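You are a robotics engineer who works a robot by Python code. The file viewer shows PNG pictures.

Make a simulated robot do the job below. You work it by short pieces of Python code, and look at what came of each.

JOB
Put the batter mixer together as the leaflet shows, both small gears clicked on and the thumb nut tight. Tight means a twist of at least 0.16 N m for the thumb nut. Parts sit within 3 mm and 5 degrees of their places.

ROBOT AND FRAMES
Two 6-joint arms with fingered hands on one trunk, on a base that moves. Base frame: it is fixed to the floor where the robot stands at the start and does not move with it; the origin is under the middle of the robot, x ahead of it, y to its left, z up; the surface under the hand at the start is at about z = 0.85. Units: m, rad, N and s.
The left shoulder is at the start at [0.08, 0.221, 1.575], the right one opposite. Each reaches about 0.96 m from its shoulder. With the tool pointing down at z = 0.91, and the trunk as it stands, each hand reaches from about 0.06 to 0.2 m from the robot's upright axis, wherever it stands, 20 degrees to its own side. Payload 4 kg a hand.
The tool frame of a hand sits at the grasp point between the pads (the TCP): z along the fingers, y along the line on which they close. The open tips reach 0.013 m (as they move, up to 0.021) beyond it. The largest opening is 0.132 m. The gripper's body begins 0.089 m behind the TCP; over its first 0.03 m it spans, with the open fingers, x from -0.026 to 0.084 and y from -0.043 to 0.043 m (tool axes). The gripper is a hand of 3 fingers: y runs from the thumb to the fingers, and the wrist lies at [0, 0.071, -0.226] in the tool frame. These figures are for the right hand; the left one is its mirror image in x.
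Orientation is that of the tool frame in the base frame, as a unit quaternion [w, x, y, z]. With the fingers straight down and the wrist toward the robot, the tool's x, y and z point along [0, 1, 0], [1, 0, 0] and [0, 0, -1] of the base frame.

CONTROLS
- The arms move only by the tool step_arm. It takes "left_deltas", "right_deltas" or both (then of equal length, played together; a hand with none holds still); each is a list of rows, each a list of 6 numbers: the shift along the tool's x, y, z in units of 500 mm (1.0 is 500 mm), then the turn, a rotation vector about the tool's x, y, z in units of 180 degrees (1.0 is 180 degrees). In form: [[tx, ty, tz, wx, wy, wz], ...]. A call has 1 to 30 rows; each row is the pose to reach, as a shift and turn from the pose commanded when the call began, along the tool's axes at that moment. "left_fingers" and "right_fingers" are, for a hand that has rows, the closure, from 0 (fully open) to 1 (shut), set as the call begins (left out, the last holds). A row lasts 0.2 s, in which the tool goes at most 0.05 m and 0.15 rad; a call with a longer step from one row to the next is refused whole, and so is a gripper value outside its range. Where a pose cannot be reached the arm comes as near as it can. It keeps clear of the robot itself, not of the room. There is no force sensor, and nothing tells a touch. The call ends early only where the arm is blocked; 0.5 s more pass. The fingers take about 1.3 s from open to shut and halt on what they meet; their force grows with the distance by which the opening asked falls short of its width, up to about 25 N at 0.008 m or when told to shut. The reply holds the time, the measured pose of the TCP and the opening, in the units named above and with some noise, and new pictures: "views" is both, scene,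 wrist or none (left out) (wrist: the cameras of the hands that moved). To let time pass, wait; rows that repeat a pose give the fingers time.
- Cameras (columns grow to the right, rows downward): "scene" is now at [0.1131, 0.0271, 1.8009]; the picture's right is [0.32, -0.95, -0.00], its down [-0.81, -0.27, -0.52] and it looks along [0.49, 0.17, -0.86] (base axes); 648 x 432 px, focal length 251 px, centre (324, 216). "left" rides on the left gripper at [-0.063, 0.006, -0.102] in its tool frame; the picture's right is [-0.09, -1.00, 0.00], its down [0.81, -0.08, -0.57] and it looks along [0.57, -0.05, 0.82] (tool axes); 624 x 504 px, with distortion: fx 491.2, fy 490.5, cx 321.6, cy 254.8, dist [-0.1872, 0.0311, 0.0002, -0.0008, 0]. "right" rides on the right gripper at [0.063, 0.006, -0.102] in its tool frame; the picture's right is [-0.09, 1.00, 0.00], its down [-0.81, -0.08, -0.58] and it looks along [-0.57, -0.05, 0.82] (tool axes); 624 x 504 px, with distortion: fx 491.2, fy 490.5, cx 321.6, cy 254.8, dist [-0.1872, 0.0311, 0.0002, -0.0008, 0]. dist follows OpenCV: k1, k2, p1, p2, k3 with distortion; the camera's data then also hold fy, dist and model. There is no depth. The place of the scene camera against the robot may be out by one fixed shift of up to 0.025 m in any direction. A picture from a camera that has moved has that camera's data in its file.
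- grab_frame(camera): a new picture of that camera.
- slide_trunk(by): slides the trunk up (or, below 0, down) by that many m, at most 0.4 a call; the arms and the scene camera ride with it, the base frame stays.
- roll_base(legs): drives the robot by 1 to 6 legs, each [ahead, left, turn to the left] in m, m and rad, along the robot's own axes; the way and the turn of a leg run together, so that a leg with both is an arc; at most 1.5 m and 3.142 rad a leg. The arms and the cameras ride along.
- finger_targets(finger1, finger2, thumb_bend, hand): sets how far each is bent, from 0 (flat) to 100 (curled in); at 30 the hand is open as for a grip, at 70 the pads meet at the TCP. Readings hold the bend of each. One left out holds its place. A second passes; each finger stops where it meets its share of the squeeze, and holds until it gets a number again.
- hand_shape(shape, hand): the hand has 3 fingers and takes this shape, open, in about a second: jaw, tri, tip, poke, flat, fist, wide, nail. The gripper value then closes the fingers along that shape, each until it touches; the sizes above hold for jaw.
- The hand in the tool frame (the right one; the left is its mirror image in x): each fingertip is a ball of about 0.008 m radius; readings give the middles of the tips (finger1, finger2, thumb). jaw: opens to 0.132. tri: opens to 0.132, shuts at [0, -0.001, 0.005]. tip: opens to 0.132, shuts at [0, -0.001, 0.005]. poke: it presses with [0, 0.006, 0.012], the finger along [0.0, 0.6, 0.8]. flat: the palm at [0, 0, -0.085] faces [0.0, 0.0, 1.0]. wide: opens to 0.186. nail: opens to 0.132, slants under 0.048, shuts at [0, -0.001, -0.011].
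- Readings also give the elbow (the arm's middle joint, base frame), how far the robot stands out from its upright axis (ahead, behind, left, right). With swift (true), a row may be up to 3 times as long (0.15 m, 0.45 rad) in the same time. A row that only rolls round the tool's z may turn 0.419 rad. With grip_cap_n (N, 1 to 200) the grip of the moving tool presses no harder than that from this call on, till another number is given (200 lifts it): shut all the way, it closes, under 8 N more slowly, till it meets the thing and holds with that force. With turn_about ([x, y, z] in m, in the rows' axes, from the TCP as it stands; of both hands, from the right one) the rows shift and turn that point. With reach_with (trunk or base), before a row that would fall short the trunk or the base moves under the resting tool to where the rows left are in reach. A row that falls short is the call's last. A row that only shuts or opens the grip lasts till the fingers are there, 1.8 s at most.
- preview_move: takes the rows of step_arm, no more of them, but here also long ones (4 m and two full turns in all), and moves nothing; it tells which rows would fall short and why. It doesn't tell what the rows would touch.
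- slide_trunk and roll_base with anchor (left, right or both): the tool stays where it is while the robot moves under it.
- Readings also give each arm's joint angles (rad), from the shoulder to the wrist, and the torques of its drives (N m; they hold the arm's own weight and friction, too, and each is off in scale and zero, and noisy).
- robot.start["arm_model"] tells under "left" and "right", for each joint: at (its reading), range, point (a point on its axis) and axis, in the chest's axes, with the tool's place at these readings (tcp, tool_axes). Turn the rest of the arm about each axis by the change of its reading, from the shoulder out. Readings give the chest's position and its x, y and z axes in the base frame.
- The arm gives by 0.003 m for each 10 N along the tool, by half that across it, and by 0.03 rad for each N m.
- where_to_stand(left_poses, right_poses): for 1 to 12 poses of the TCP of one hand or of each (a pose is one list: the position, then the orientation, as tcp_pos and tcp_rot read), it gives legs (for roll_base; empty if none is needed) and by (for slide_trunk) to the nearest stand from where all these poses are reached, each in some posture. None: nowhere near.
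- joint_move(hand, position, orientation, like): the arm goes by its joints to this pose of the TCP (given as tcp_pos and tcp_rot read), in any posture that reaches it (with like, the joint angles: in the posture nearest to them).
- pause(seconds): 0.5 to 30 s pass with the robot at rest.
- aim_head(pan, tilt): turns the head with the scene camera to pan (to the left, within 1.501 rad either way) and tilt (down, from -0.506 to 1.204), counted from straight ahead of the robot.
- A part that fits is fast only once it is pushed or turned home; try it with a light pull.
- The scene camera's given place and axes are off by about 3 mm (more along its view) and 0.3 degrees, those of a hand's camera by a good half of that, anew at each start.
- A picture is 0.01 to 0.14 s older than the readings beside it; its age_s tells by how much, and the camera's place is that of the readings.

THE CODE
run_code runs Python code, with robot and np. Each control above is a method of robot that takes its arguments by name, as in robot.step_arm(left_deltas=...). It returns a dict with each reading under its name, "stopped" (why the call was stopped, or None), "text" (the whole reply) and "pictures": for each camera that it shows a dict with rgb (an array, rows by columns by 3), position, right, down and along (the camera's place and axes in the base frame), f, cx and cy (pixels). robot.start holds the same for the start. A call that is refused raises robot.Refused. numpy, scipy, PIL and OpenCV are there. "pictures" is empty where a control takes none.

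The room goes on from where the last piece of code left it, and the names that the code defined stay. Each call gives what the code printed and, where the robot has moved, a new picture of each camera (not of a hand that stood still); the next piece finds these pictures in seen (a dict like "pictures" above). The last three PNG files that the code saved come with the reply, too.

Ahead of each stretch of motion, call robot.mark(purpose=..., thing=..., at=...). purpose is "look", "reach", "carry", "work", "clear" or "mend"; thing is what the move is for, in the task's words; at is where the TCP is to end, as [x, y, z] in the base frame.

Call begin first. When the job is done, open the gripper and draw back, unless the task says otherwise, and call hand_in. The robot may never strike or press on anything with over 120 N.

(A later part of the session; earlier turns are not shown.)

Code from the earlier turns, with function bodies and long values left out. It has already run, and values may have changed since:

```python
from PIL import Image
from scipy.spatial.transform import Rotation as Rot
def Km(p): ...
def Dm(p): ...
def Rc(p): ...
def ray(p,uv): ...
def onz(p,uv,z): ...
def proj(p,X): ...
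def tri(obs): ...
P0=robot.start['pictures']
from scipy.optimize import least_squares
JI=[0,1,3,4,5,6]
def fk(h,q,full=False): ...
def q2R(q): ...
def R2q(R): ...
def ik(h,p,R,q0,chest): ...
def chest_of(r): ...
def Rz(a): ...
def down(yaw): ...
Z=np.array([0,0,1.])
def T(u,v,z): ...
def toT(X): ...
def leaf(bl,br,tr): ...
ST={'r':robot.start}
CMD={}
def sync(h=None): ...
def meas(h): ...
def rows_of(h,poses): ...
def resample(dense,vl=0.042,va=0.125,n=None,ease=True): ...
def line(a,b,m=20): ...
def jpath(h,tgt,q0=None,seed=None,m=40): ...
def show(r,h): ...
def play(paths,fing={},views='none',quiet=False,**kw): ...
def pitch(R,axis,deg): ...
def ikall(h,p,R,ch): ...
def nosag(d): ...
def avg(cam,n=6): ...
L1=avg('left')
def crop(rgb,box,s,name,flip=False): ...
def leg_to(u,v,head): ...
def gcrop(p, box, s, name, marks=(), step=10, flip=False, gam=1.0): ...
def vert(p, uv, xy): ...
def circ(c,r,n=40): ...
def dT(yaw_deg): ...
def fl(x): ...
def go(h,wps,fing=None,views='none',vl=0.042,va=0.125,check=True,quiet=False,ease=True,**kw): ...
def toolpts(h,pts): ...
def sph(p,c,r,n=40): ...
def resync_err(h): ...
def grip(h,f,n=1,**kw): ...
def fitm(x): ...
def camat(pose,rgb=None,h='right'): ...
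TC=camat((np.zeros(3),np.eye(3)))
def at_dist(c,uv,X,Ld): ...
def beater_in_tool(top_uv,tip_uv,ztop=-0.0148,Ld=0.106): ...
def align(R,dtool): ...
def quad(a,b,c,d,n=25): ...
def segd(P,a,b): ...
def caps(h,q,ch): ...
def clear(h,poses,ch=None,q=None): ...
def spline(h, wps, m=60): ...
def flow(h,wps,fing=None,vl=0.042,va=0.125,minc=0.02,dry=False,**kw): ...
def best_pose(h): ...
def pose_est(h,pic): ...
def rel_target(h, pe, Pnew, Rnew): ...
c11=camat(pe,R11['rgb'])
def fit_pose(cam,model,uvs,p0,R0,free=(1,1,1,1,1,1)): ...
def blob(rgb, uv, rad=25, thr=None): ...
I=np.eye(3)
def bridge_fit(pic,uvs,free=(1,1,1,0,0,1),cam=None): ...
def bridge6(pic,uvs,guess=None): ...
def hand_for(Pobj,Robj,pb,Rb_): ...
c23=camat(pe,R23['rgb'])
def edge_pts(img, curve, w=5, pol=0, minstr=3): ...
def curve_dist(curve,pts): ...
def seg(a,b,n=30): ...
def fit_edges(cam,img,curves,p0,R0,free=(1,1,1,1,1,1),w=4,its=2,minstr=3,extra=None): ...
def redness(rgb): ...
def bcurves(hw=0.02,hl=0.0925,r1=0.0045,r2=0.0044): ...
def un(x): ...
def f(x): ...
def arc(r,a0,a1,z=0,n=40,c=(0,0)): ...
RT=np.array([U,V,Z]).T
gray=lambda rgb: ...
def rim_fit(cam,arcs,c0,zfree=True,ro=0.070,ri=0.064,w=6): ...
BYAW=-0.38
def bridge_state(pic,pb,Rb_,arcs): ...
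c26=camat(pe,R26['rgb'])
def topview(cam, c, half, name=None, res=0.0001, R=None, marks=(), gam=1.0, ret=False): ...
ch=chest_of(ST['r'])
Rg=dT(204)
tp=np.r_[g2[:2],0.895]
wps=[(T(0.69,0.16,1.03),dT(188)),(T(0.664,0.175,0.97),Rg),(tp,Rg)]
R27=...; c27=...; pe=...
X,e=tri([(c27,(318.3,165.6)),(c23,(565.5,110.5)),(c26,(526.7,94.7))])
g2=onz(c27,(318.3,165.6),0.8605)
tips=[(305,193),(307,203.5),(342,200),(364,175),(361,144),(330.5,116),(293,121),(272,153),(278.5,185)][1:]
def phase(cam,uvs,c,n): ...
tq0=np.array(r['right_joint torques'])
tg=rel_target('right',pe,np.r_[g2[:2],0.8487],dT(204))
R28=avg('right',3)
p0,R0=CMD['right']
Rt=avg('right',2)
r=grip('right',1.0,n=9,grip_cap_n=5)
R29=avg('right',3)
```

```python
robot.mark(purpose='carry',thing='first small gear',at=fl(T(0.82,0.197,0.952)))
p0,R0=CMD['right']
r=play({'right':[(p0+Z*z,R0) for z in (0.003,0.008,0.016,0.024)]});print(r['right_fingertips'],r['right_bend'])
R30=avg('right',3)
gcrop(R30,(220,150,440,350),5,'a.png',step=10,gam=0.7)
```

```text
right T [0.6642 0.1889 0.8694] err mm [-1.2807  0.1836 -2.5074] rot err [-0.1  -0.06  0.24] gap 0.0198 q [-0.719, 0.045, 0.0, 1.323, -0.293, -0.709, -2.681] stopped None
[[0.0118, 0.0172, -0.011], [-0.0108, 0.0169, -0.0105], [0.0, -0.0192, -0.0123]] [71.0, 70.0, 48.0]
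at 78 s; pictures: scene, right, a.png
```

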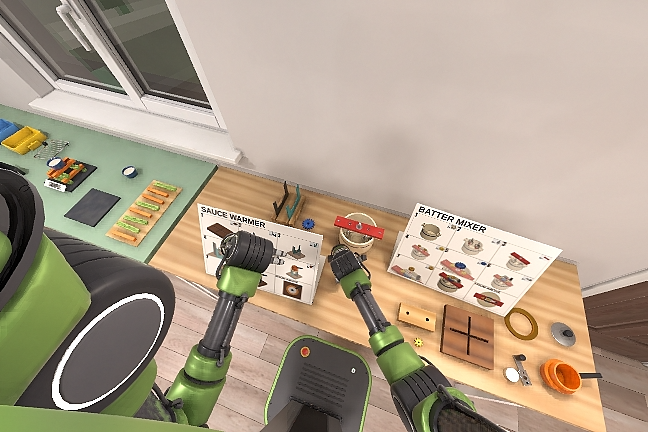

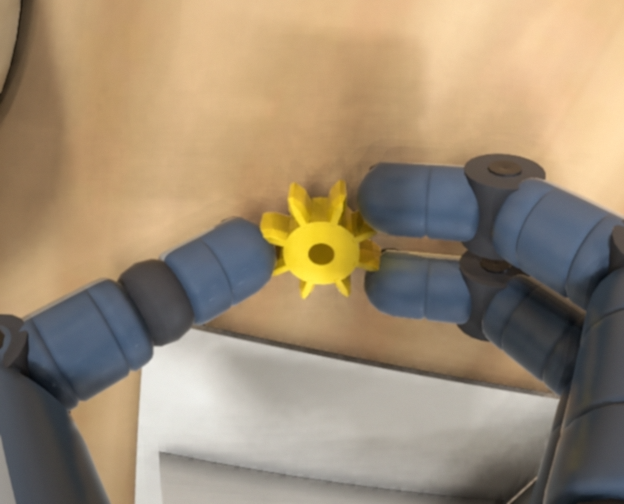

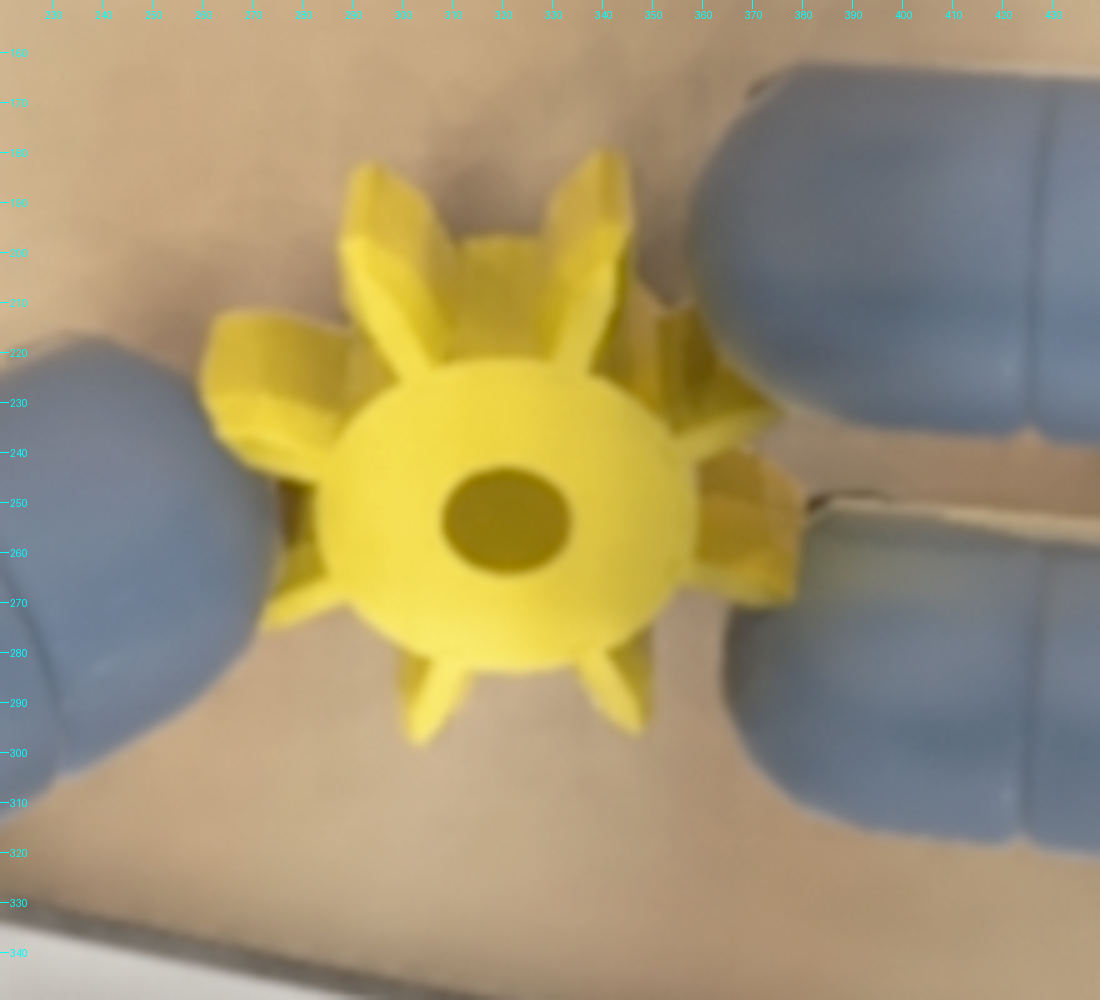

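```python
def fit_gear(pic,uv,z0,r0=0.00865,rh=0.0029,free=(1,1,1,0,0,0)):
    p_=onz(TC,uv,z0)
    cv=[circ((0,0,0),rh)]+[arc(r0,a-9,a+9,n=8) for a in range(0,360,45)]
    return fit_edges(TC,gray(pic['rgb']),cv,p_,I,free=free,w=3,its=3,minstr=2)[0]
f27=fit_gear(R27,(318.3,165.6),0.033);f28=fit_gear(R28,(315.8,252.3),-0.010);f29=fit_gear(R29,(320.7,254),-0.011);f30=fit_gear(R30,(320.8,253.6),-0.011)
print(f27,f28,f29,f30,'dz',f27[2]-f28[2])
print('thickness',vert(TC,(320,196.5),f30+np.array([0.00865,0,0]))[0]-f30[2])
```

```text
edge fit n [40, 8, 8, 8, 8, 8, 8, 8, 8] res [-0.02, -0.05, -0.07, 0.1, 0.15, 0.0, -0.1, 0.02, 0.06] mad 0.06
edge fit n [40, 8, 8, 8, 8, 8, 8, 8, 8] res [-0.18, 0.18, 0.03, 0.05, 0.06, -0.0, 0.03, -0.06, 0.09] mad 0.13
edge fit n [40, 8, 8, 8, 8, 8, 8, 8, 8] res [-0.14, 0.02, 0.22, 0.08, -0.07, -0.16, 0.15, 0.1, -0.07] mad 0.14
edge fit n [40, 8, 8, 8, 8, 8, 8, 8, 8] res [-0.16, 0.04, 0.25, 0.12, -0.17, -0.15, 0.21, 0.16, -0.21] mad 0.17
[ 0.0005 -0.0008  0.0344] [-0.0009 -0.0012 -0.0098] [ 0.0001 -0.     -0.012 ] [ 0.0001  0.     -0.0118] dz 0.044197069331617
thickness 0.011212068838972983
at 78 s; pictures: none, as the robot has not moved
```

```python
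gt=f30.copy()
Rw=dT(180+BYAW)
stubL=T(0.8199,0.1966,0.964);stubR=T(0.8196,0.1247,0.964)
tp=stubL+Z*(0.030+0.011)-Rw@gt+T(0.0007,-0.0012,0.001)
p0,R0=CMD['right']
wps=[(T(0.67,0.18,0.98),dT(200)),(T(0.70,0.18,1.02),dT(190)),(tp+Z*0.02,Rw),(tp,Rw)]
r=flow('right',wps,vl=0.03,minc=0.015)
R31=avg('right',5);pe=pose_est('right',R31);c31=camat(pe,R31['rgb'])
gcrop(R31,(220,0,440,380),3.2,'a.png',[proj(c31,stubL),proj(c31,T(0.8198,0.1606,0.9846))],step=20,gam=0.8)
```

```text
clearance {'sauce': (0.032, 'palm', 3), 'mixer': (0.1, 'cam', 9)} ik err 0.0 q end [-0.58  0.41  0.    1.19 -0.43 -1.04 -2.44]
right T [0.8186 0.1959 0.9937] err mm [-1.9841  0.4624 -0.4879] rot err [-0.1   0.06  0.13] gap 0.0196 q [-0.585, 0.398, 0.0, 1.215, -0.428, -1.045, -2.443] stopped None
at 80 s; pictures: scene, right, a.png
```

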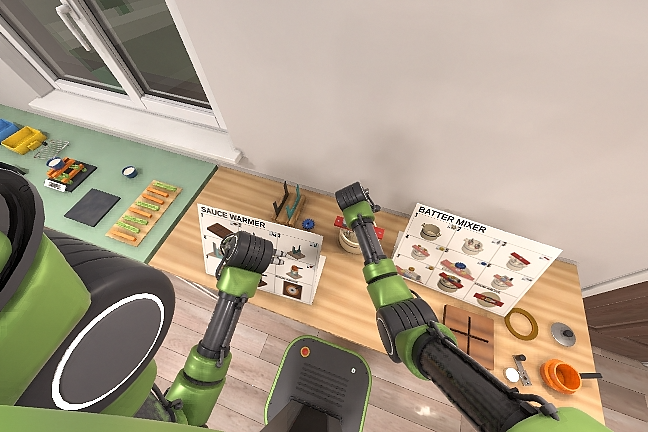

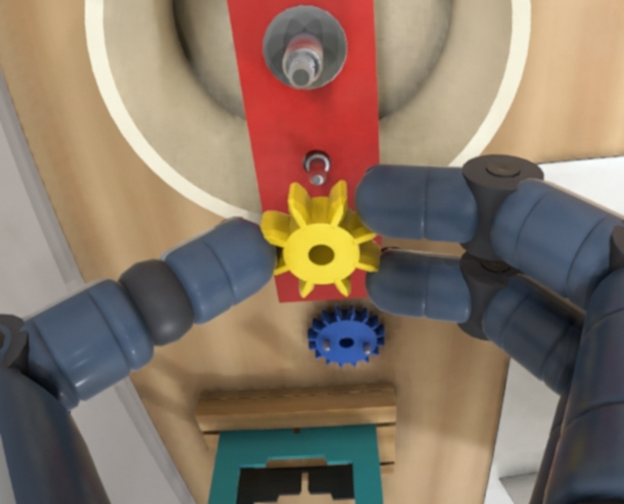

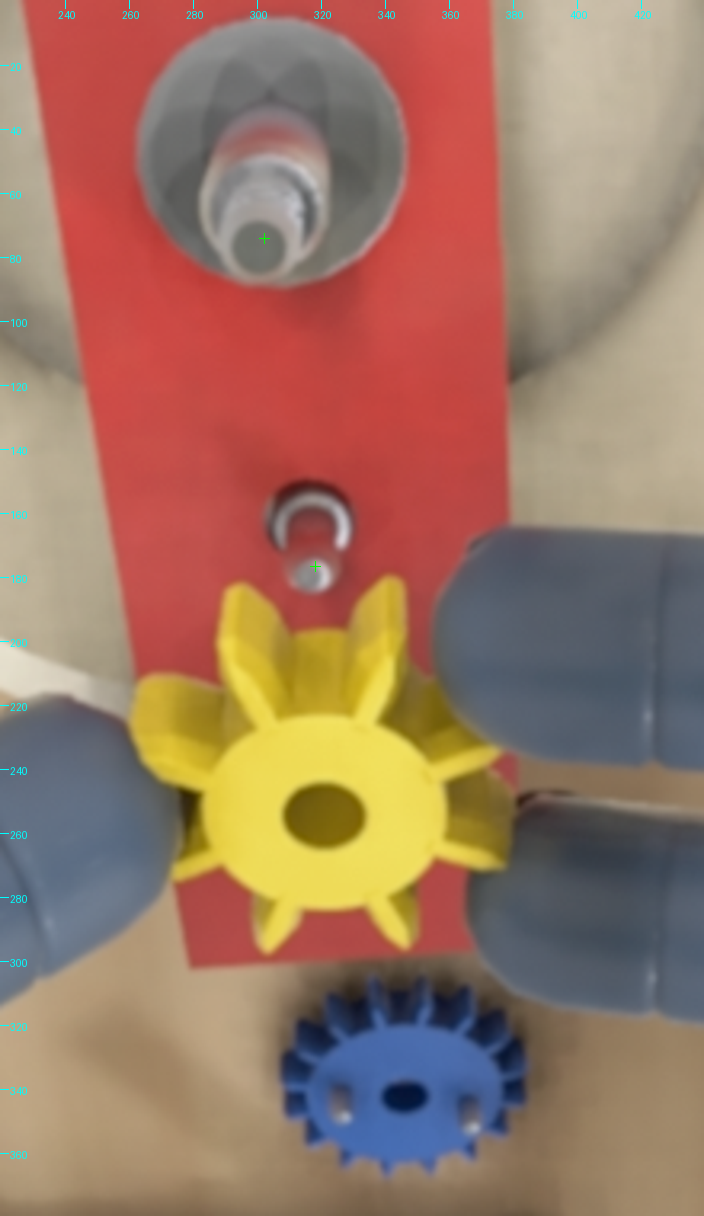

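```python
def asm_fit(cam,bcv,rimarcs,p0=None,w=5):
    # bridge frame pose in the world frame of cam; edges of the red plate and of the rim
    p0=T(0.8198,0.1606,0.9525) if p0 is None else p0; R0=dT(180+BYAW)
    red=redness(cam['rgb']);gr=gray(cam['rgb'])
    rc=[arc(r_,a0,a1)@RT.T@R0+np.array([0,0,0.012]) for a0,a1 in rimarcs for r_ in (0.070,0.064)]
    cs=list(bcv)+rc; ims=[red]*len(bcv)+[gr]*len(rc)
    for it in range(3):
        obs=[edge_pts(im,proj(cam,p0+c@R0.T),w if it==0 else 3,minstr=2.5)[0] for c,im in zip(cs,ims)]
        un=lambda x:(p0+x[:3],Rz(x[3])@R0)
        def f(x):
            p,R=un(x);return np.concatenate([curve_dist(proj(cam,p+c@R.T),o) for c,o in zip(cs,obs) if len(o)])
        s=least_squares(f,np.zeros(4),x_scale=1e-3,loss='soft_l1',f_scale=0.4);p0,R0=un(s.x)
    print('asm',toT(p0),'yaw',np.degrees(Rot.from_matrix(R0@dT(180).T).as_rotvec()[2]).round(2),'n',[len(o) for o in obs],'res',[round(float(np.median(curve_dist(proj(cam,p0+c@R0.T),o))),2) for c,o in zip(cs,obs) if len(o)])
    return p0,R0
side=lambda s,a,b: seg((a,0.02*s,0),(b,0.02*s,0))
pa,Ra=asm_fit(c31,[side(-1,0.008,-0.045),side(1,0.008,-0.03),circ((0,0,-0.0005),0.012),seg((-0.0929,-0.018,0),(-0.0929,-0.013,0),6)],[(-5,60),(125,185)])
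print('stub',toT(onz(c31,(316.7,179.3),pa[2]+0.012)),'shoulder',toT(onz(c31,(316.7,165),pa[2]+0.001)),'nominal',toT(pa+Ra@np.array([-0.036,0,0])))
print('top z if on nominal',vert(c31,(316.7,179.3),pa+Ra@np.array([-0.036,0,0])),vert(c31,(316.7,165),pa+Ra@np.array([-0.036,0,0])),'post top',vert(c31,(300.3,76.7),pa))
gt=fit_gear(R31,(320.8,254.3),-0.011);print(gt)
bg=onz(c31,(346,342),0.8615);print('blue',toT(bg))
gcrop(R31,(295,140,340,195),14,'a.png',[proj(c31,pa+circ((-0.036,0,0),0.0045)@Ra.T)],step=5)
```

```text
asm [0.8202 0.1612 0.9526] yaw -0.54 n [30, 30, 40, 6, 40, 40, 30, 34] res [-0.06, 0.24, 0.2, -0.73, 0.24, -0.08, 0.31, 0.08]
stub [0.8204 0.1972 0.9646] shoulder [0.8205 0.1975 0.9536] nominal [0.8205 0.1972 0.9526]
top z if on nominal (np.float64(0.9645), 0.0002) (np.float64(0.9543), 0.0001) post top (np.float64(0.9846), 0.0001)
edge fit n [40, 8, 8, 8, 8, 8, 8, 8, 8] res [-0.01, 0.53, 0.4, -0.42, -0.29, 0.33, 0.42, -0.26, -0.22] mad 0.28
[-0.0009 -0.0001 -0.0107]
blue [0.819  0.3694 0.8615]
at 80 s; pictures: a.png
```

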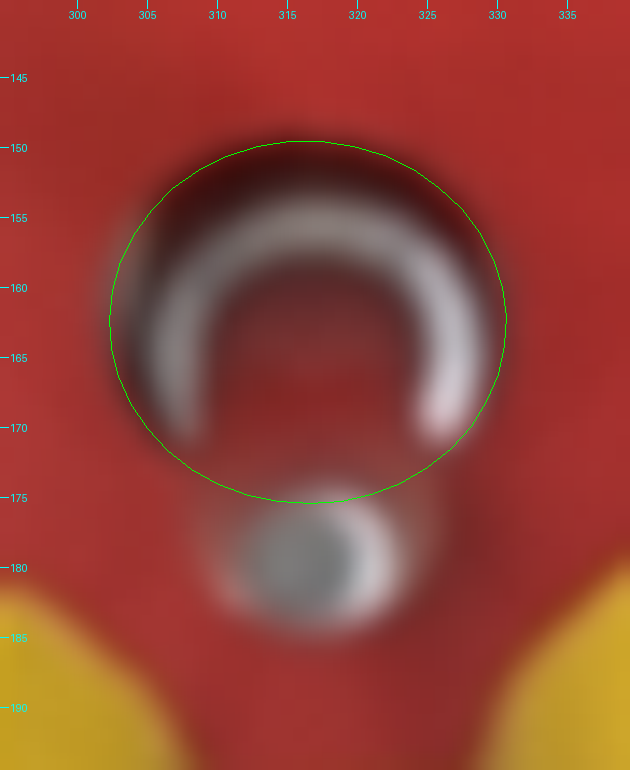

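```python
def fit_gear5(pic,p_,R_=I,r0=0.00868,rh=0.00292,h=0.011):
    f=pic['rgb'].astype(float); img=f[...,1]*1.0-f[...,2]*0.3
    cv=[circ((0,0,0),rh)]+[arc(r0,a-9,a+9,n=8) for a in range(0,360,45)]+[arc(r0,-9,9,z=h,n=16)]
    # top face in grey, lower rim in yellowness
    yl=f[...,1]-f[...,2]
    for it in range(3):
        obs=[edge_pts(gray(pic['rgb']) if k<9 else yl,proj(TC,p_+c@R_.T),3,minstr=2)[0] for k,c in enumerate(cv)]
        un=lambda x:(p_+x[:3],Rot.from_rotvec([x[3],x[4],0]).as_matrix()@R_)
        def fn(x):
            p,R=un(x);return np.concatenate([curve_dist(proj(TC,p+c@R.T),o) for c,o in zip(cv,obs) if len(o)])
        s=least_squares(fn,np.zeros(5),x_scale=1e-3,loss='soft_l1',f_scale=0.4);p_,R_=un(s.x)
    print('gear top',p_,'tilt',np.degrees(Rot.from_matrix(R_).as_rotvec()).round(2),'bottom',p_+R_[:,2]*h,'mad',np.median(np.abs(s.fun)).round(2),[len(o) for o in obs]); return p_,R_
for pic in (R28,R29,R30): fit_gear5(pic,f28 if pic is R28 else f30)
gp,gR=fit_gear5(R31,f30)
```

```text
gear top [-0.001  -0.0012 -0.0096] tilt [0.11 0.29 0.  ] bottom [-0.001  -0.0013  0.0014] mad 0.1 [40, 8, 8, 8, 8, 8, 8, 8, 8, 16]
gear top [-0.0002 -0.     -0.0116] tilt [-0.46 -0.24  0.  ] bottom [-0.0002  0.0001 -0.0006] mad 0.1 [40, 8, 8, 8, 8, 8, 8, 8, 8, 16]
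gear top [-0.0001 -0.     -0.0115] tilt [-0.86 -0.08 -0.  ] bottom [-0.0001  0.0001 -0.0005] mad 0.1 [40, 8, 8, 8, 8, 8, 8, 8, 8, 16]
gear top [-0.0001 -0.     -0.0119] tilt [-1.49  2.63 -0.01] bottom [ 0.0004  0.0003 -0.0009] mad 0.07 [40, 8, 8, 8, 8, 8, 8, 8, 8, 16]
at 80 s; pictures: none, as the robot has not moved
```

```python
stub=pa+Ra@np.array([-0.036,0,-0.012])
gb=gp+gR[:,2]*0.011
tp,Rn=hand_for(stub+Z*0.0015,Ra,gb,gR)
r=go('right',[rel_target('right',pe,tp,Rn)],vl=0.012)
R32=avg('right',5);pe=pose_est('right',R32);c32=camat(pe,R32['rgb'])
pa,Ra=asm_fit(c32,[side(-1,0.012,-0.02),side(1,0.012,-0.012),circ((0,0,-0.0005),0.012),seg((-0.0929,-0.017,0),(-0.0929,0.017,0),15),side(-1,-0.068,-0.09),side(1,-0.08,-0.09)],[(-5,25),(150,185)])
gp,gR=fit_gear5(R32,gp,gR);gb=gp+gR[:,2]*0.011
stub=pa+Ra@np.array([-0.036,0,-0.012])
print('gear bottom - stub mm',toT(pe[0]+pe[1]@gb-stub)*1000,'axis',toT(pe[1]@gR[:,2]))
gcrop(R32,(200,0,440,400),3,'a.png',[proj(c32,stub)],step=20,gam=0.8)
```

```text
right T [0.822  0.1975 0.9639] err mm [-0.4986  0.1279 -1.825 ] rot err [ 0.03 -0.05  0.07] gap 0.0192 q [-0.576, 0.382, 0.0, 1.145, -0.438, -0.92, -2.379] stopped None
asm [0.8204 0.1606 0.9521] yaw -0.52 n [30, 29, 35, 15, 30, 26, 40, 40, 40, 40] res [0.19, 0.66, 0.03, -0.17, -0.19, 0.27, -0.01, -0.3, 0.46, 0.26]
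gear top [-0.      0.0001 -0.0117] tilt [-0.93  1.56 -0.01] bottom [ 0.0003  0.0003 -0.0007] mad 0.06 [40, 8, 8, 8, 8, 8, 8, 8, 8, 16]
gear bottom - stub mm [1.2003 0.8687 1.0748] axis [ 0.0122  0.0211 -0.9997]
at 81 s; pictures: scene, right, a.png
```

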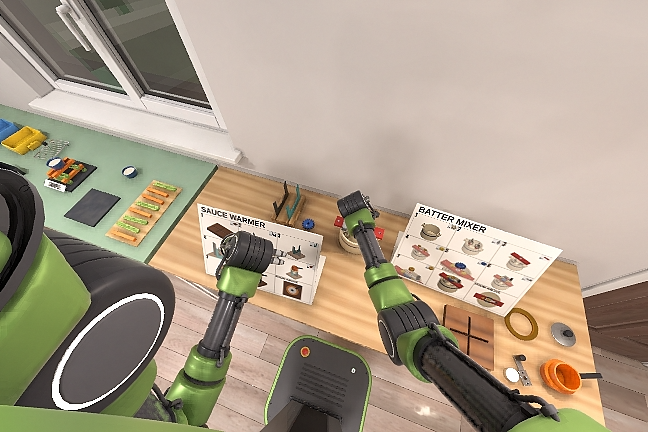

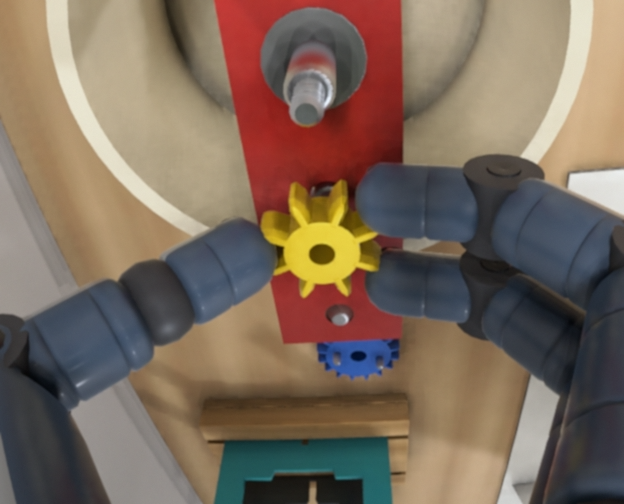

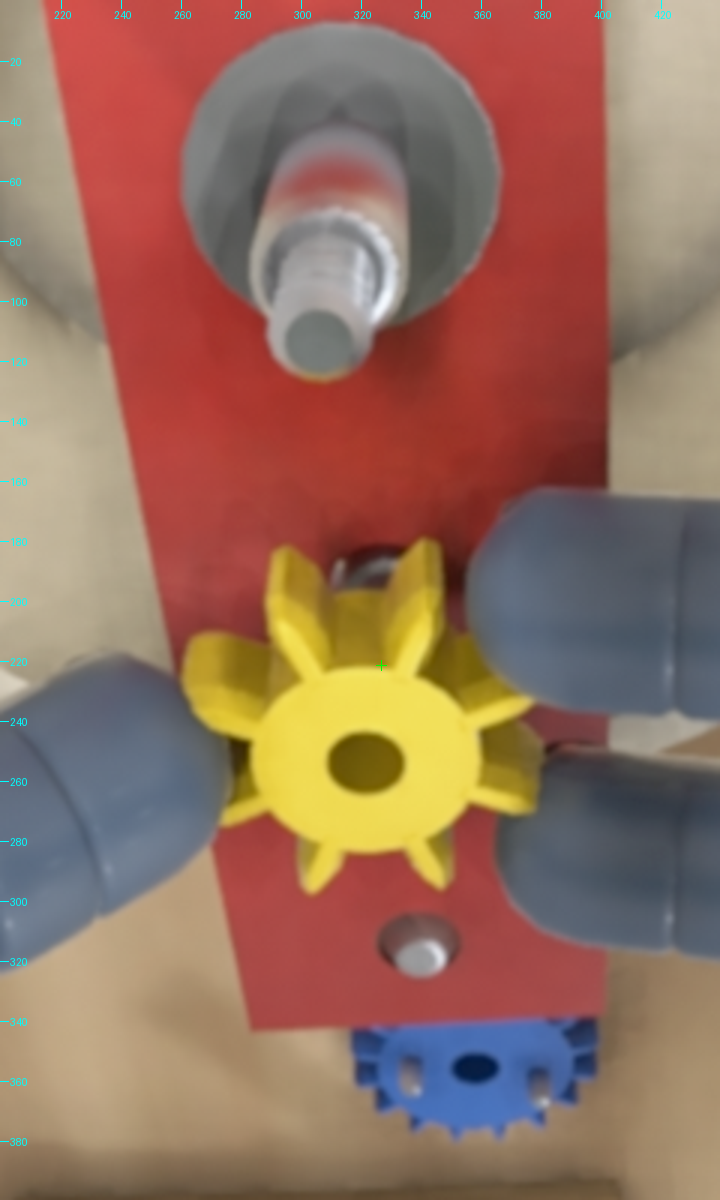

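```python
tp,Rn=hand_for(stub+Z*0.0012,Ra,gb,gR)
w1=rel_target('right',pe,tp,Rn)
tq0=np.array(ST['r']['right_joint torques'])
robot.mark(purpose='work',thing='first small gear',at=fl(w1[0]-Z*0.013))
P=[(w1[0]-Z*z,w1[1]) for z in (0,0,0.0015,0.0035,0.0055,0.008,0.0105,0.0125)]
r=play({'right':P});print(tq0,r['right_joint torques'],r['right_fingertips'])
def gear_state(pic,gp,gR,bcv,arcs,xs):
    pe=pose_est('right',pic);c=camat(pe,pic['rgb'])
    pa,Ra=asm_fit(c,bcv,arcs)
    gp,gR=fit_gear5(pic,gp,gR);gb=gp+gR[:,2]*0.011
    stub=pa+Ra@np.array([xs,0,-0.012])
    print('gear bottom - stub top mm',toT(pe[0]+pe[1]@gb-stub)*1000,'axis',toT(pe[1]@gR[:,2]))
    return pe,c,pa,Ra,gp,gR,gb,stub
R33=avg('right',5)
gcrop(R33,(200,0,440,400),3,'a.png',step=20,gam=0.8)
bcvL=[side(-1,0.012,-0.015),side(1,0.012,-0.012),circ((0,0,-0.0005),0.012),seg((-0.0929,-0.017,0),(-0.0929,0.017,0),15),side(-1,-0.06,-0.09),side(1,-0.072,-0.09)]
pe,c33,pa,Ra,gp,gR,gb,stub=gear_state(R33,gp,gR,bcvL,[(-5,25),(150,185)],-0.036)
```

```text
right T [0.8208 0.1975 0.9523] err mm [-0.4585  1.0741 -1.0403] rot err [ 0.08 -0.15 -0.08] gap 0.0192 q [-0.583, 0.401, 0.0, 1.084, -0.463, -0.902, -2.36] stopped None
[-0.91 15.77 -2.04  8.04 -0.38  0.6  -0.08] [-0.44, 16.22, -2.1, 7.69, -0.26, 0.55, -0.14] [[0.0119, 0.0163, -0.0112], [-0.0108, 0.0169, -0.0105], [0.0, -0.0192, -0.0123]]
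asm [0.8205 0.1611 0.9519] yaw -0.57 n [30, 30, 36, 15, 30, 30, 40, 40, 40, 38] res [0.06, 0.47, 0.12, -0.16, -0.31, 0.42, 0.13, -0.25, 0.39, 0.23]
gear top [ 0.0001  0.0002 -0.0118] tilt [-0.93  1.48 -0.01] bottom [ 0.0003  0.0004 -0.0008] mad 0.07 [38, 8, 8, 8, 8, 8, 8, 8, 8, 16]
gear bottom - stub top mm [ -0.0757   0.3789 -11.0975] axis [ 0.0026  0.0004 -1.    ]
at 83 s; pictures: scene, right, a.png
```

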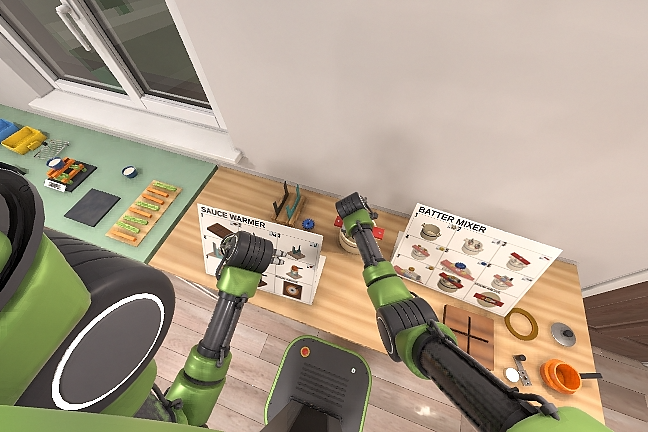

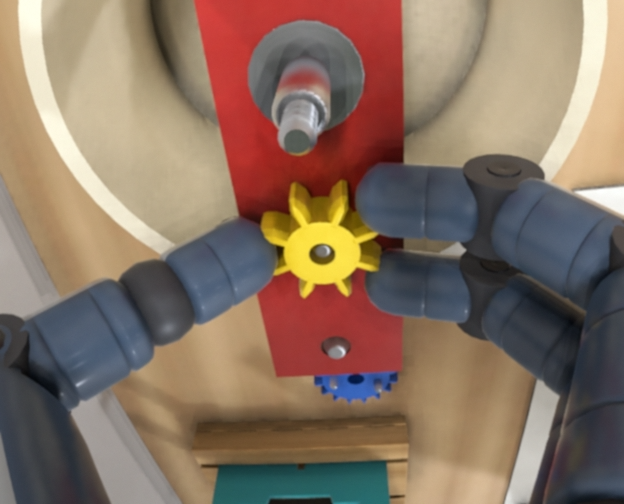

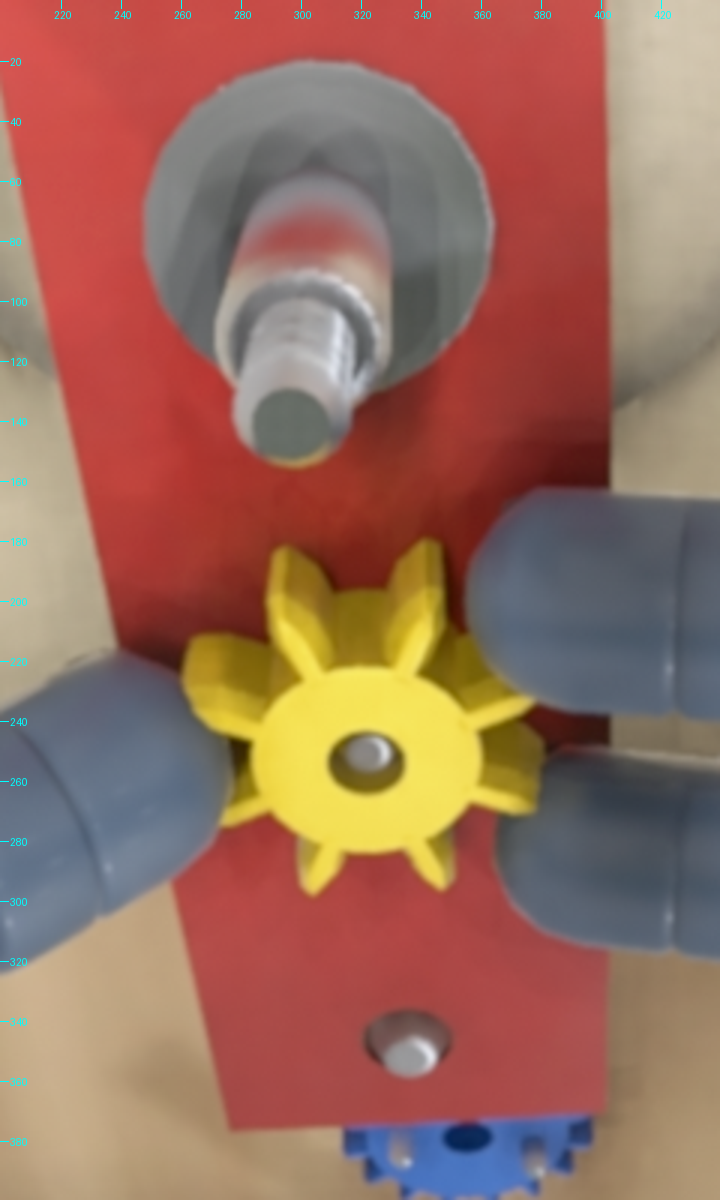

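```python
p0,R0=CMD['right']
r=play({'right':[(p0-Z*z,R0) for z in (0.0,0.001,0.002,0.003,0.004,0.004)]},{'right':1.0},grip_cap_n=10);print(r['right_joint torques'],r['right_fingertips'])
R34=avg('right',5)
pe,c34,pa,Ra,gp,gR,gb,stub=gear_state(R34,gp,gR,bcvL,[(-5,25),(150,185)],-0.036)
gcrop(R34,(240,160,410,330),6,'a.png',step=10,gam=0.8)
def force(h,tq0,tq1):
    # force on the hand (N, table axes) from the change of joint torques
    q=np.array(ST['r'][h+'_joint angles']);ch=chest_of(ST['r']);J=[]
    for i in JI:
        dq=q.copy();dq[i]+=1e-5;J.append(ch[1]@(fk(h,dq)[0]-fk(h,q)[0])/1e-5)
    return toT(-np.linalg.lstsq(np.array(J),(np.array(tq1)-np.array(tq0))[JI],rcond=None)[0]).round(1)
tqfree=[-0.44, 16.22, -2.1, 7.69, -0.26, 0.55, -0.14]
print(force('right',tqfree,r['right_joint torques']))
```

```text
right T [0.8216 0.1973 0.949 ] err mm [ 0.3166  0.8523 -0.3403] rot err [ 0.01 -0.24 -0.08] gap 0.0191 q [-0.581, 0.407, 0.0, 1.068, -0.466, -0.894, -2.353] stopped None
[-0.53, 14.75, -1.88, 6.44, -0.21, 0.39, -0.07] [[0.0117, 0.0146, -0.0125], [-0.0121, 0.0159, -0.0122], [-0.0001, -0.0175, -0.013]]
asm [0.8198 0.1606 0.9513] yaw -0.59 n [30, 30, 36, 15, 30, 30, 40, 40, 40, 39] res [0.19, 0.64, 0.12, -0.33, -0.32, 0.35, 0.05, -0.22, 0.39, 0.27]
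gear top [ 0.0002  0.0005 -0.0131] tilt [-0.92  1.12 -0.01] bottom [ 0.0004  0.0006 -0.0021] mad 0.08 [38, 8, 8, 8, 8, 8, 8, 8, 8, 16]
gear bottom - stub top mm [  0.1578   0.3053 -12.299 ] axis [ 0.0026  0.0057 -1.    ]
[-0.4 -0.4  3.2]
at 85 s; pictures: scene, a.png
```

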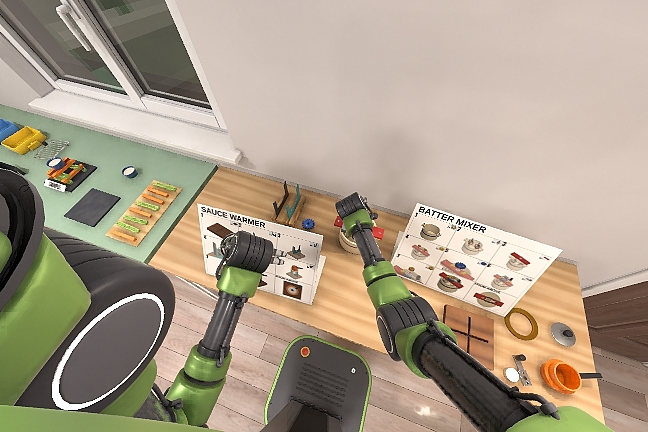

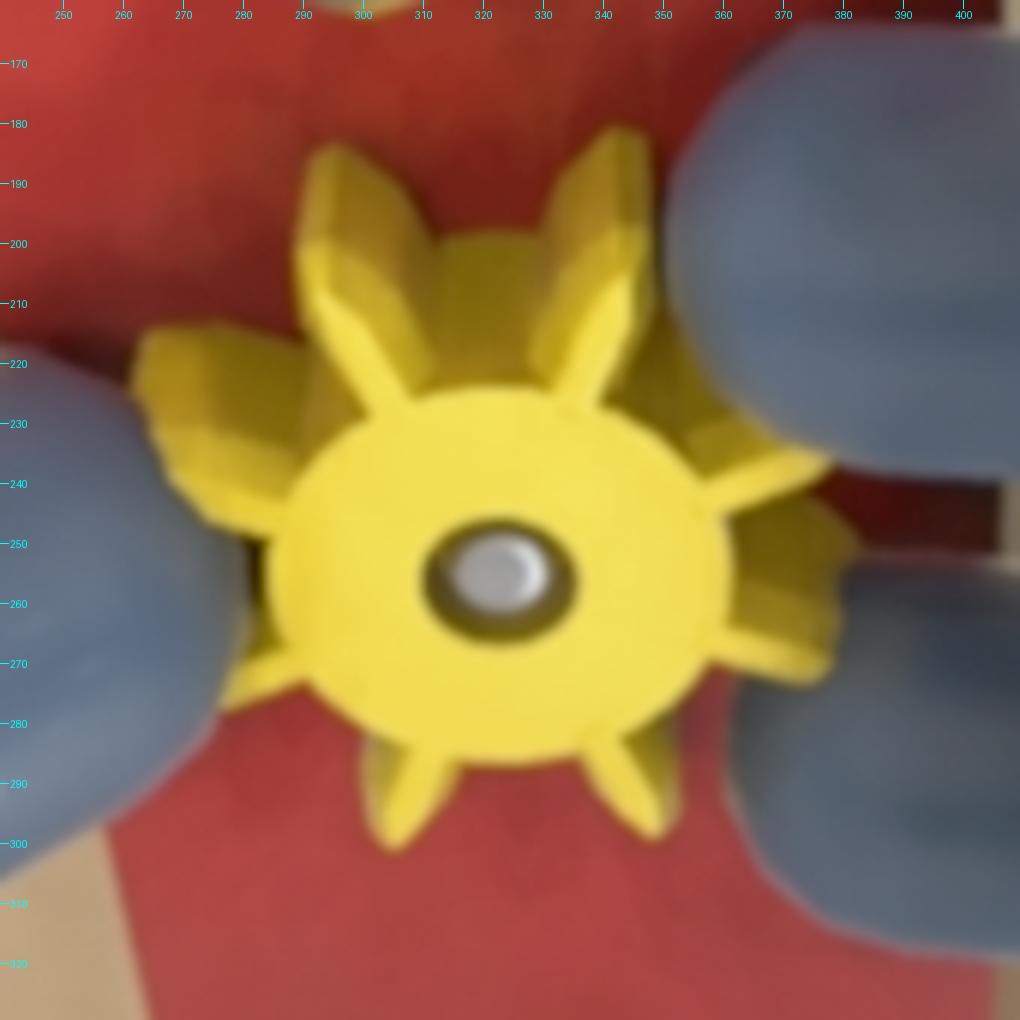

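```python
p0,R0=CMD['right']
r=play({'right':[(p0+Z*z,R0) for z in (0.002,0.0045,0.007)]});print(r['right_joint torques'],r['right_fingertips'],force('right',tqfree,r['right_joint torques']))
R35=avg('right',5)
pe,c35,pa,Ra,gp,gR,gb,stub=gear_state(R35,gp,gR,bcvL,[(-5,25),(150,185)],-0.036)
gcrop(R35,(240,160,410,330),6,'a.png',step=10,gam=0.8)
```

```text
right T [0.8201 0.1972 0.9543] err mm [-1.1538  0.7182 -2.0403] rot err [ 0.08 -0.15 -0.08] gap 0.0193 q [-0.583, 0.4, 0.0, 1.093, -0.459, -0.911, -2.363] stopped None
[-0.18, 17.13, -1.85, 8.01, -0.26, 0.36, -0.22] [[0.0117, 0.0146, -0.0125], [-0.0121, 0.0159, -0.0122], [-0.0001, -0.0175, -0.013]] [ 0.   0.5 -1.5]
asm [0.8197 0.161  0.9516] yaw -0.56 n [30, 30, 36, 15, 30, 30, 40, 40, 40, 38] res [0.18, 0.6, 0.06, -0.17, -0.22, 0.2, 0.01, -0.31, 0.51, 0.25]
gear top [ 0.0002  0.0004 -0.0123] tilt [-0.83  0.89 -0.01] bottom [ 0.0003  0.0005 -0.0013] mad 0.07 [37, 8, 8, 8, 8, 8, 8, 8, 8, 16]
gear bottom - stub top mm [-0.3292  0.1373 -8.3741] axis [ 0.003   0.0103 -0.9999]
at 86 s; pictures: scene, right, a.png
```

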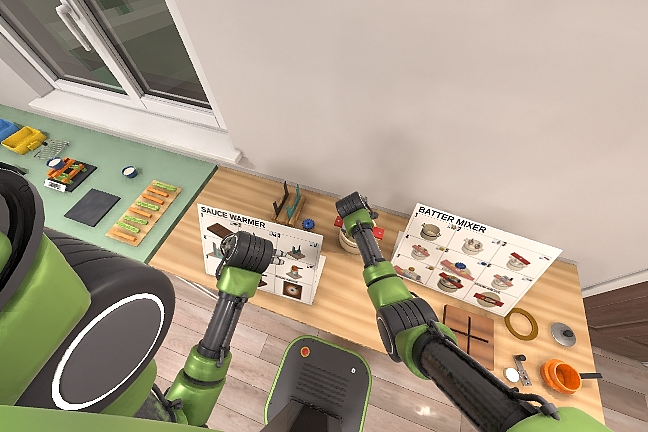

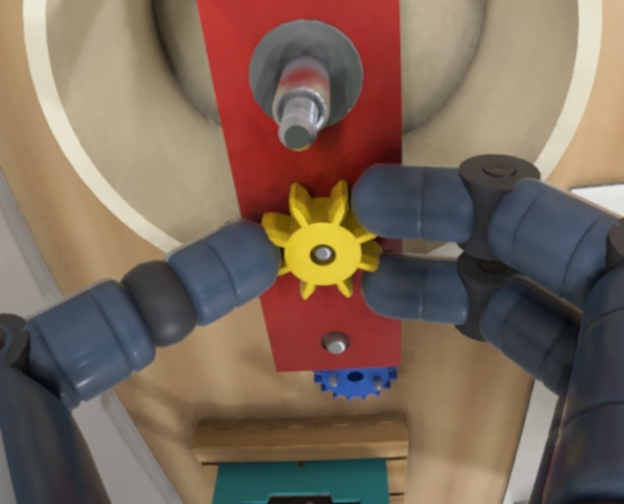

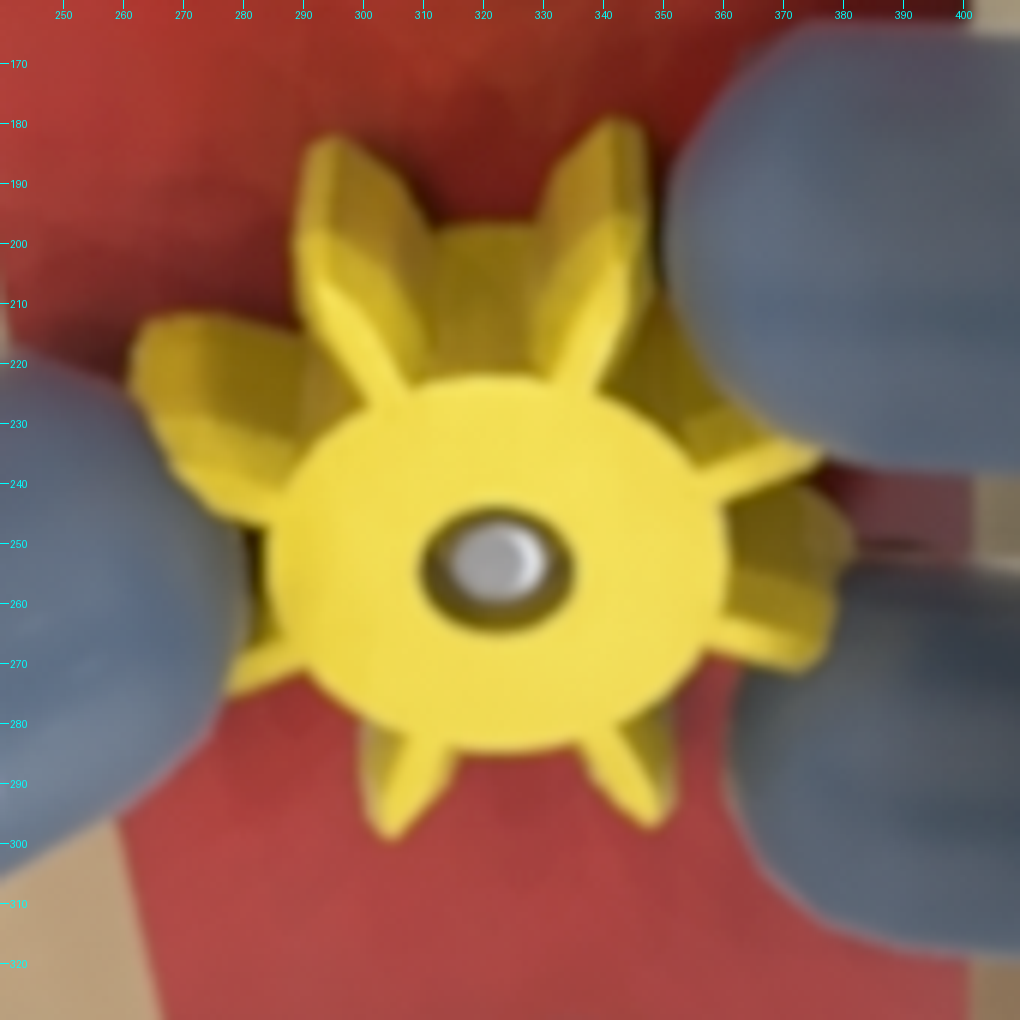

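```python
p0,R0=CMD['right']
r=play({'right':[(p0-Z*z,R0) for z in (0.003,0.006,0.008)]});print(force('right',tqfree,r['right_joint torques']))
p0,R0=CMD['right']
robot.mark(purpose='clear',thing='first small gear',at=fl(p0+Z*0.05))
r=play({'right':[(p0+Z*z,R0) for z in (0.0015,0.003,0.004,0.008,0.02,0.036,0.046)]},{'right':0.72})
R36=avg('right',5);pe=pose_est('right',R36);c36=camat(pe,R36['rgb'])
g1=onz(L1,(67.5,122),0.8615);print(toT(g1))
a=topview(L1,g1,0.025,marks=[g1]);b=topview(c36,T(0.82,0.197,0.9635),0.025,marks=[T(0.82,0.197,0.9635)])
Image.fromarray(np.hstack([a,b])).save('a.png')
print('board corner',toT(onz(P0['right'],(283,97),0.868)),'block corners',toT(onz(c11,(221,131),0.8744)),toT(onz(c11,(324,0),0.8744)))
```

```text
right T [0.822  0.1975 0.9496] err mm [0.7102 1.0106 1.2597] rot err [ 0.11 -0.31 -0.08] gap 0.0195 q [-0.583, 0.407, 0.0, 1.065, -0.469, -0.89, -2.349] stopped None
[-1.3 -0.4  5.7]
right T [0.8202 0.1993 0.9927] err mm [-1.1053  2.8718 -1.6403] rot err [ 0.08 -0.15 -0.08] gap 0.0366 q [-0.585, 0.386, 0.0, 1.229, -0.424, -1.021, -2.424] stopped None
[ 0.5123 -0.1284  0.8615]
board corner [ 0.5112 -0.2034  0.868 ] block corners [ 0.6185 -0.173   0.8744] [ 0.5591 -0.1734  0.8744]
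at 89 s; pictures: scene, right, a.png
```

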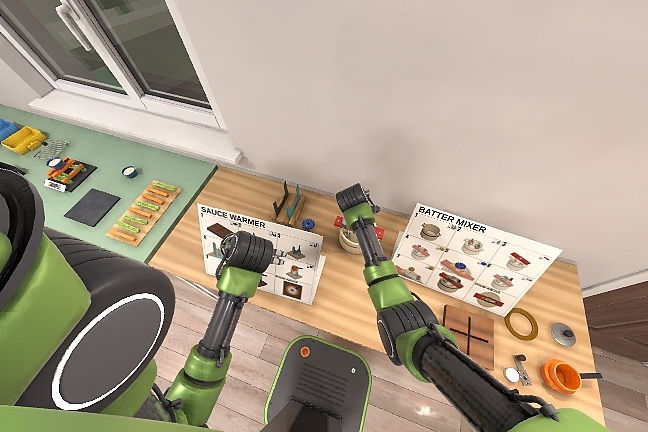

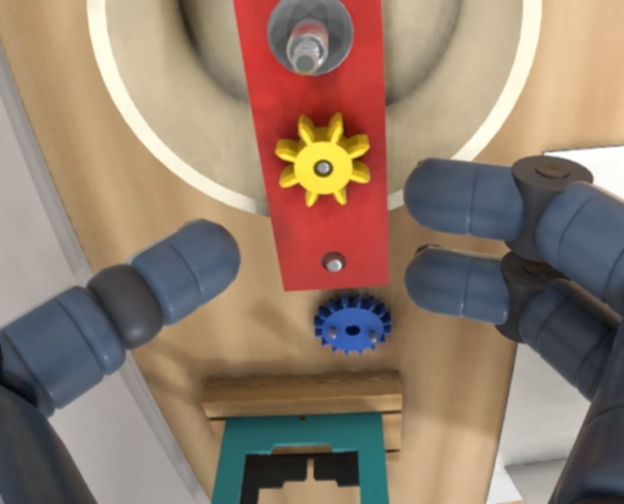

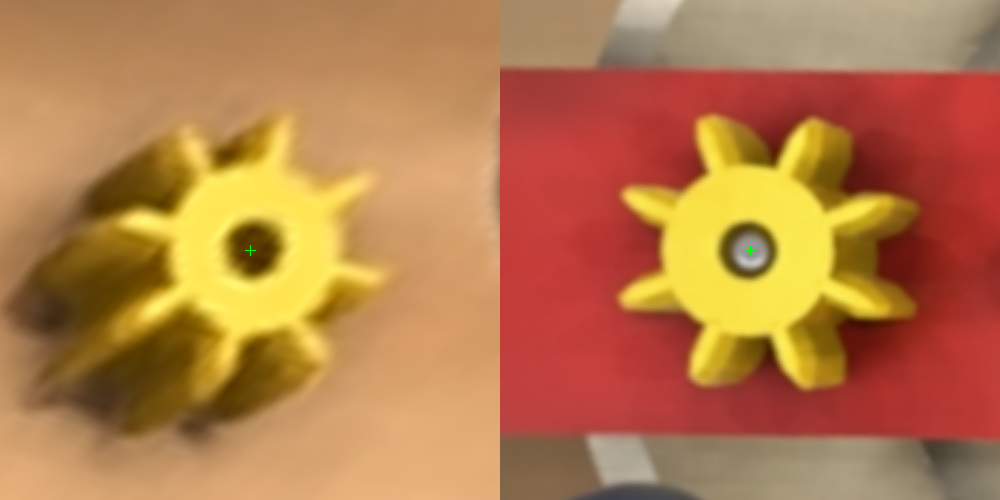

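```python
Rg=dT(99)
tp=T(0.514,-0.1305,0.89)
robot.mark(purpose='reach',thing='second small gear',at=fl(T(0.514,-0.1305,0.849)))
wps=[(T(0.72,0.17,1.03),dT(165)),(T(0.55,0.0,1.0),dT(120)),(tp+Z*0.07,Rg),(tp,Rg)]
r=flow('right',wps,fing=0.70)
R37=avg('right',5);pe=pose_est('right',R37);c37=camat(pe,R37['rgb'])
gcrop(R37,(240,90,400,250),5,'a.png',step=10,gam=0.8)
```

```text
clearance {'sauce': (0.07, 'wrist', 1), 'mixer': (0.087, 'fing', 4)} ik err 0.0 q end [-0.17 -0.45  0.    1.82 -0.71 -1.43 -1.43]
right T [ 0.5153 -0.1305  0.889 ] err mm [ 1.2842 -0.0419 -1.    ] rot err [-0.11 -0.03  0.07] gap 0.0388 q [-0.169, -0.457, 0.0, 1.824, -0.709, -1.421, -1.429] stopped None
at 93 s; pictures: scene, right, a.png
```

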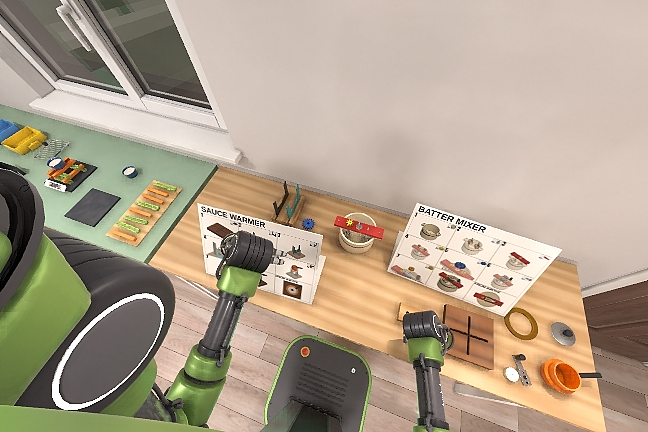

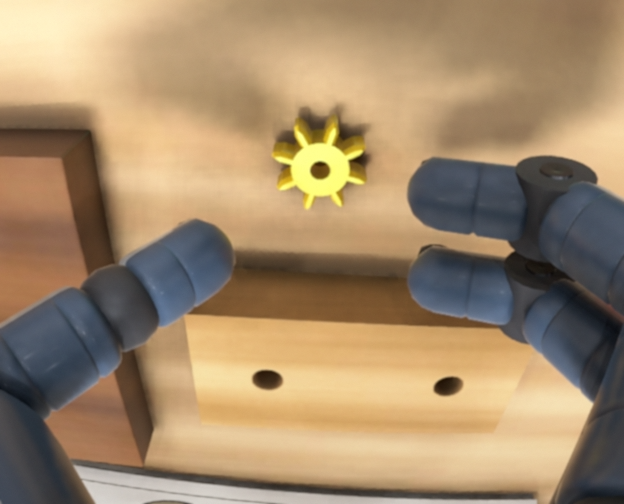

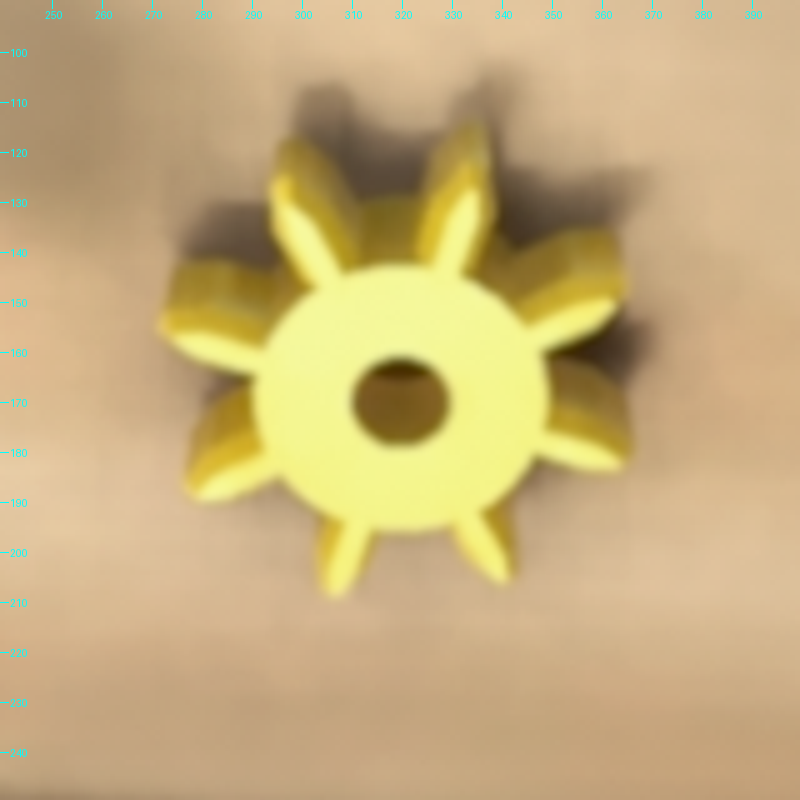

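```python
g=onz(c37,(319.7,169.8),0.8615);print(toT(g),'in tool',pe[1].T@(g-pe[0]),fit_gear(R37,(319.7,169.8),0.028))
tg=rel_target('right',pe,np.r_[g[:2],0.8487],pe[1])
r=go('right',[tg],vl=0.014);print(r['right_joint torques'])
Rt=avg('right',3);gp,gR=fit_gear5(Rt,np.array([0,0,-0.0115]))
gcrop(Rt,(150,130,500,400),2.5,'b.png',step=20,gam=0.7)
```

```text
edge fit n [40, 8, 8, 8, 8, 8, 8, 8, 8] res [0.1, 0.0, -0.01, -0.13, 0.04, 0.09, 0.02, -0.13, 0.0] mad 0.07
[ 0.5132 -0.1314  0.8615] in tool [ 0.0026 -0.0002  0.027 ] [ 0.0014 -0.0003  0.0295]
right T [ 0.5113 -0.1306  0.8494] err mm [-0.2099  0.5365 -0.792 ] rot err [-0.11 -0.03  0.18] gap 0.0388 q [-0.175, -0.428, 0.0, 1.684, -0.723, -1.339, -1.353] stopped None
[-0.68, -0.61, -1.94, 6.85, -0.48, 0.05, -0.1]
gear top [-0.0021 -0.0006 -0.0099] tilt [ 4.39 -3.15 -0.09] bottom [-0.0027 -0.0014  0.0011] mad 0.18 [17, 1, 2, 2, 8, 8, 8, 0, 8, 16]
at 95 s; pictures: scene, right, b.png
```

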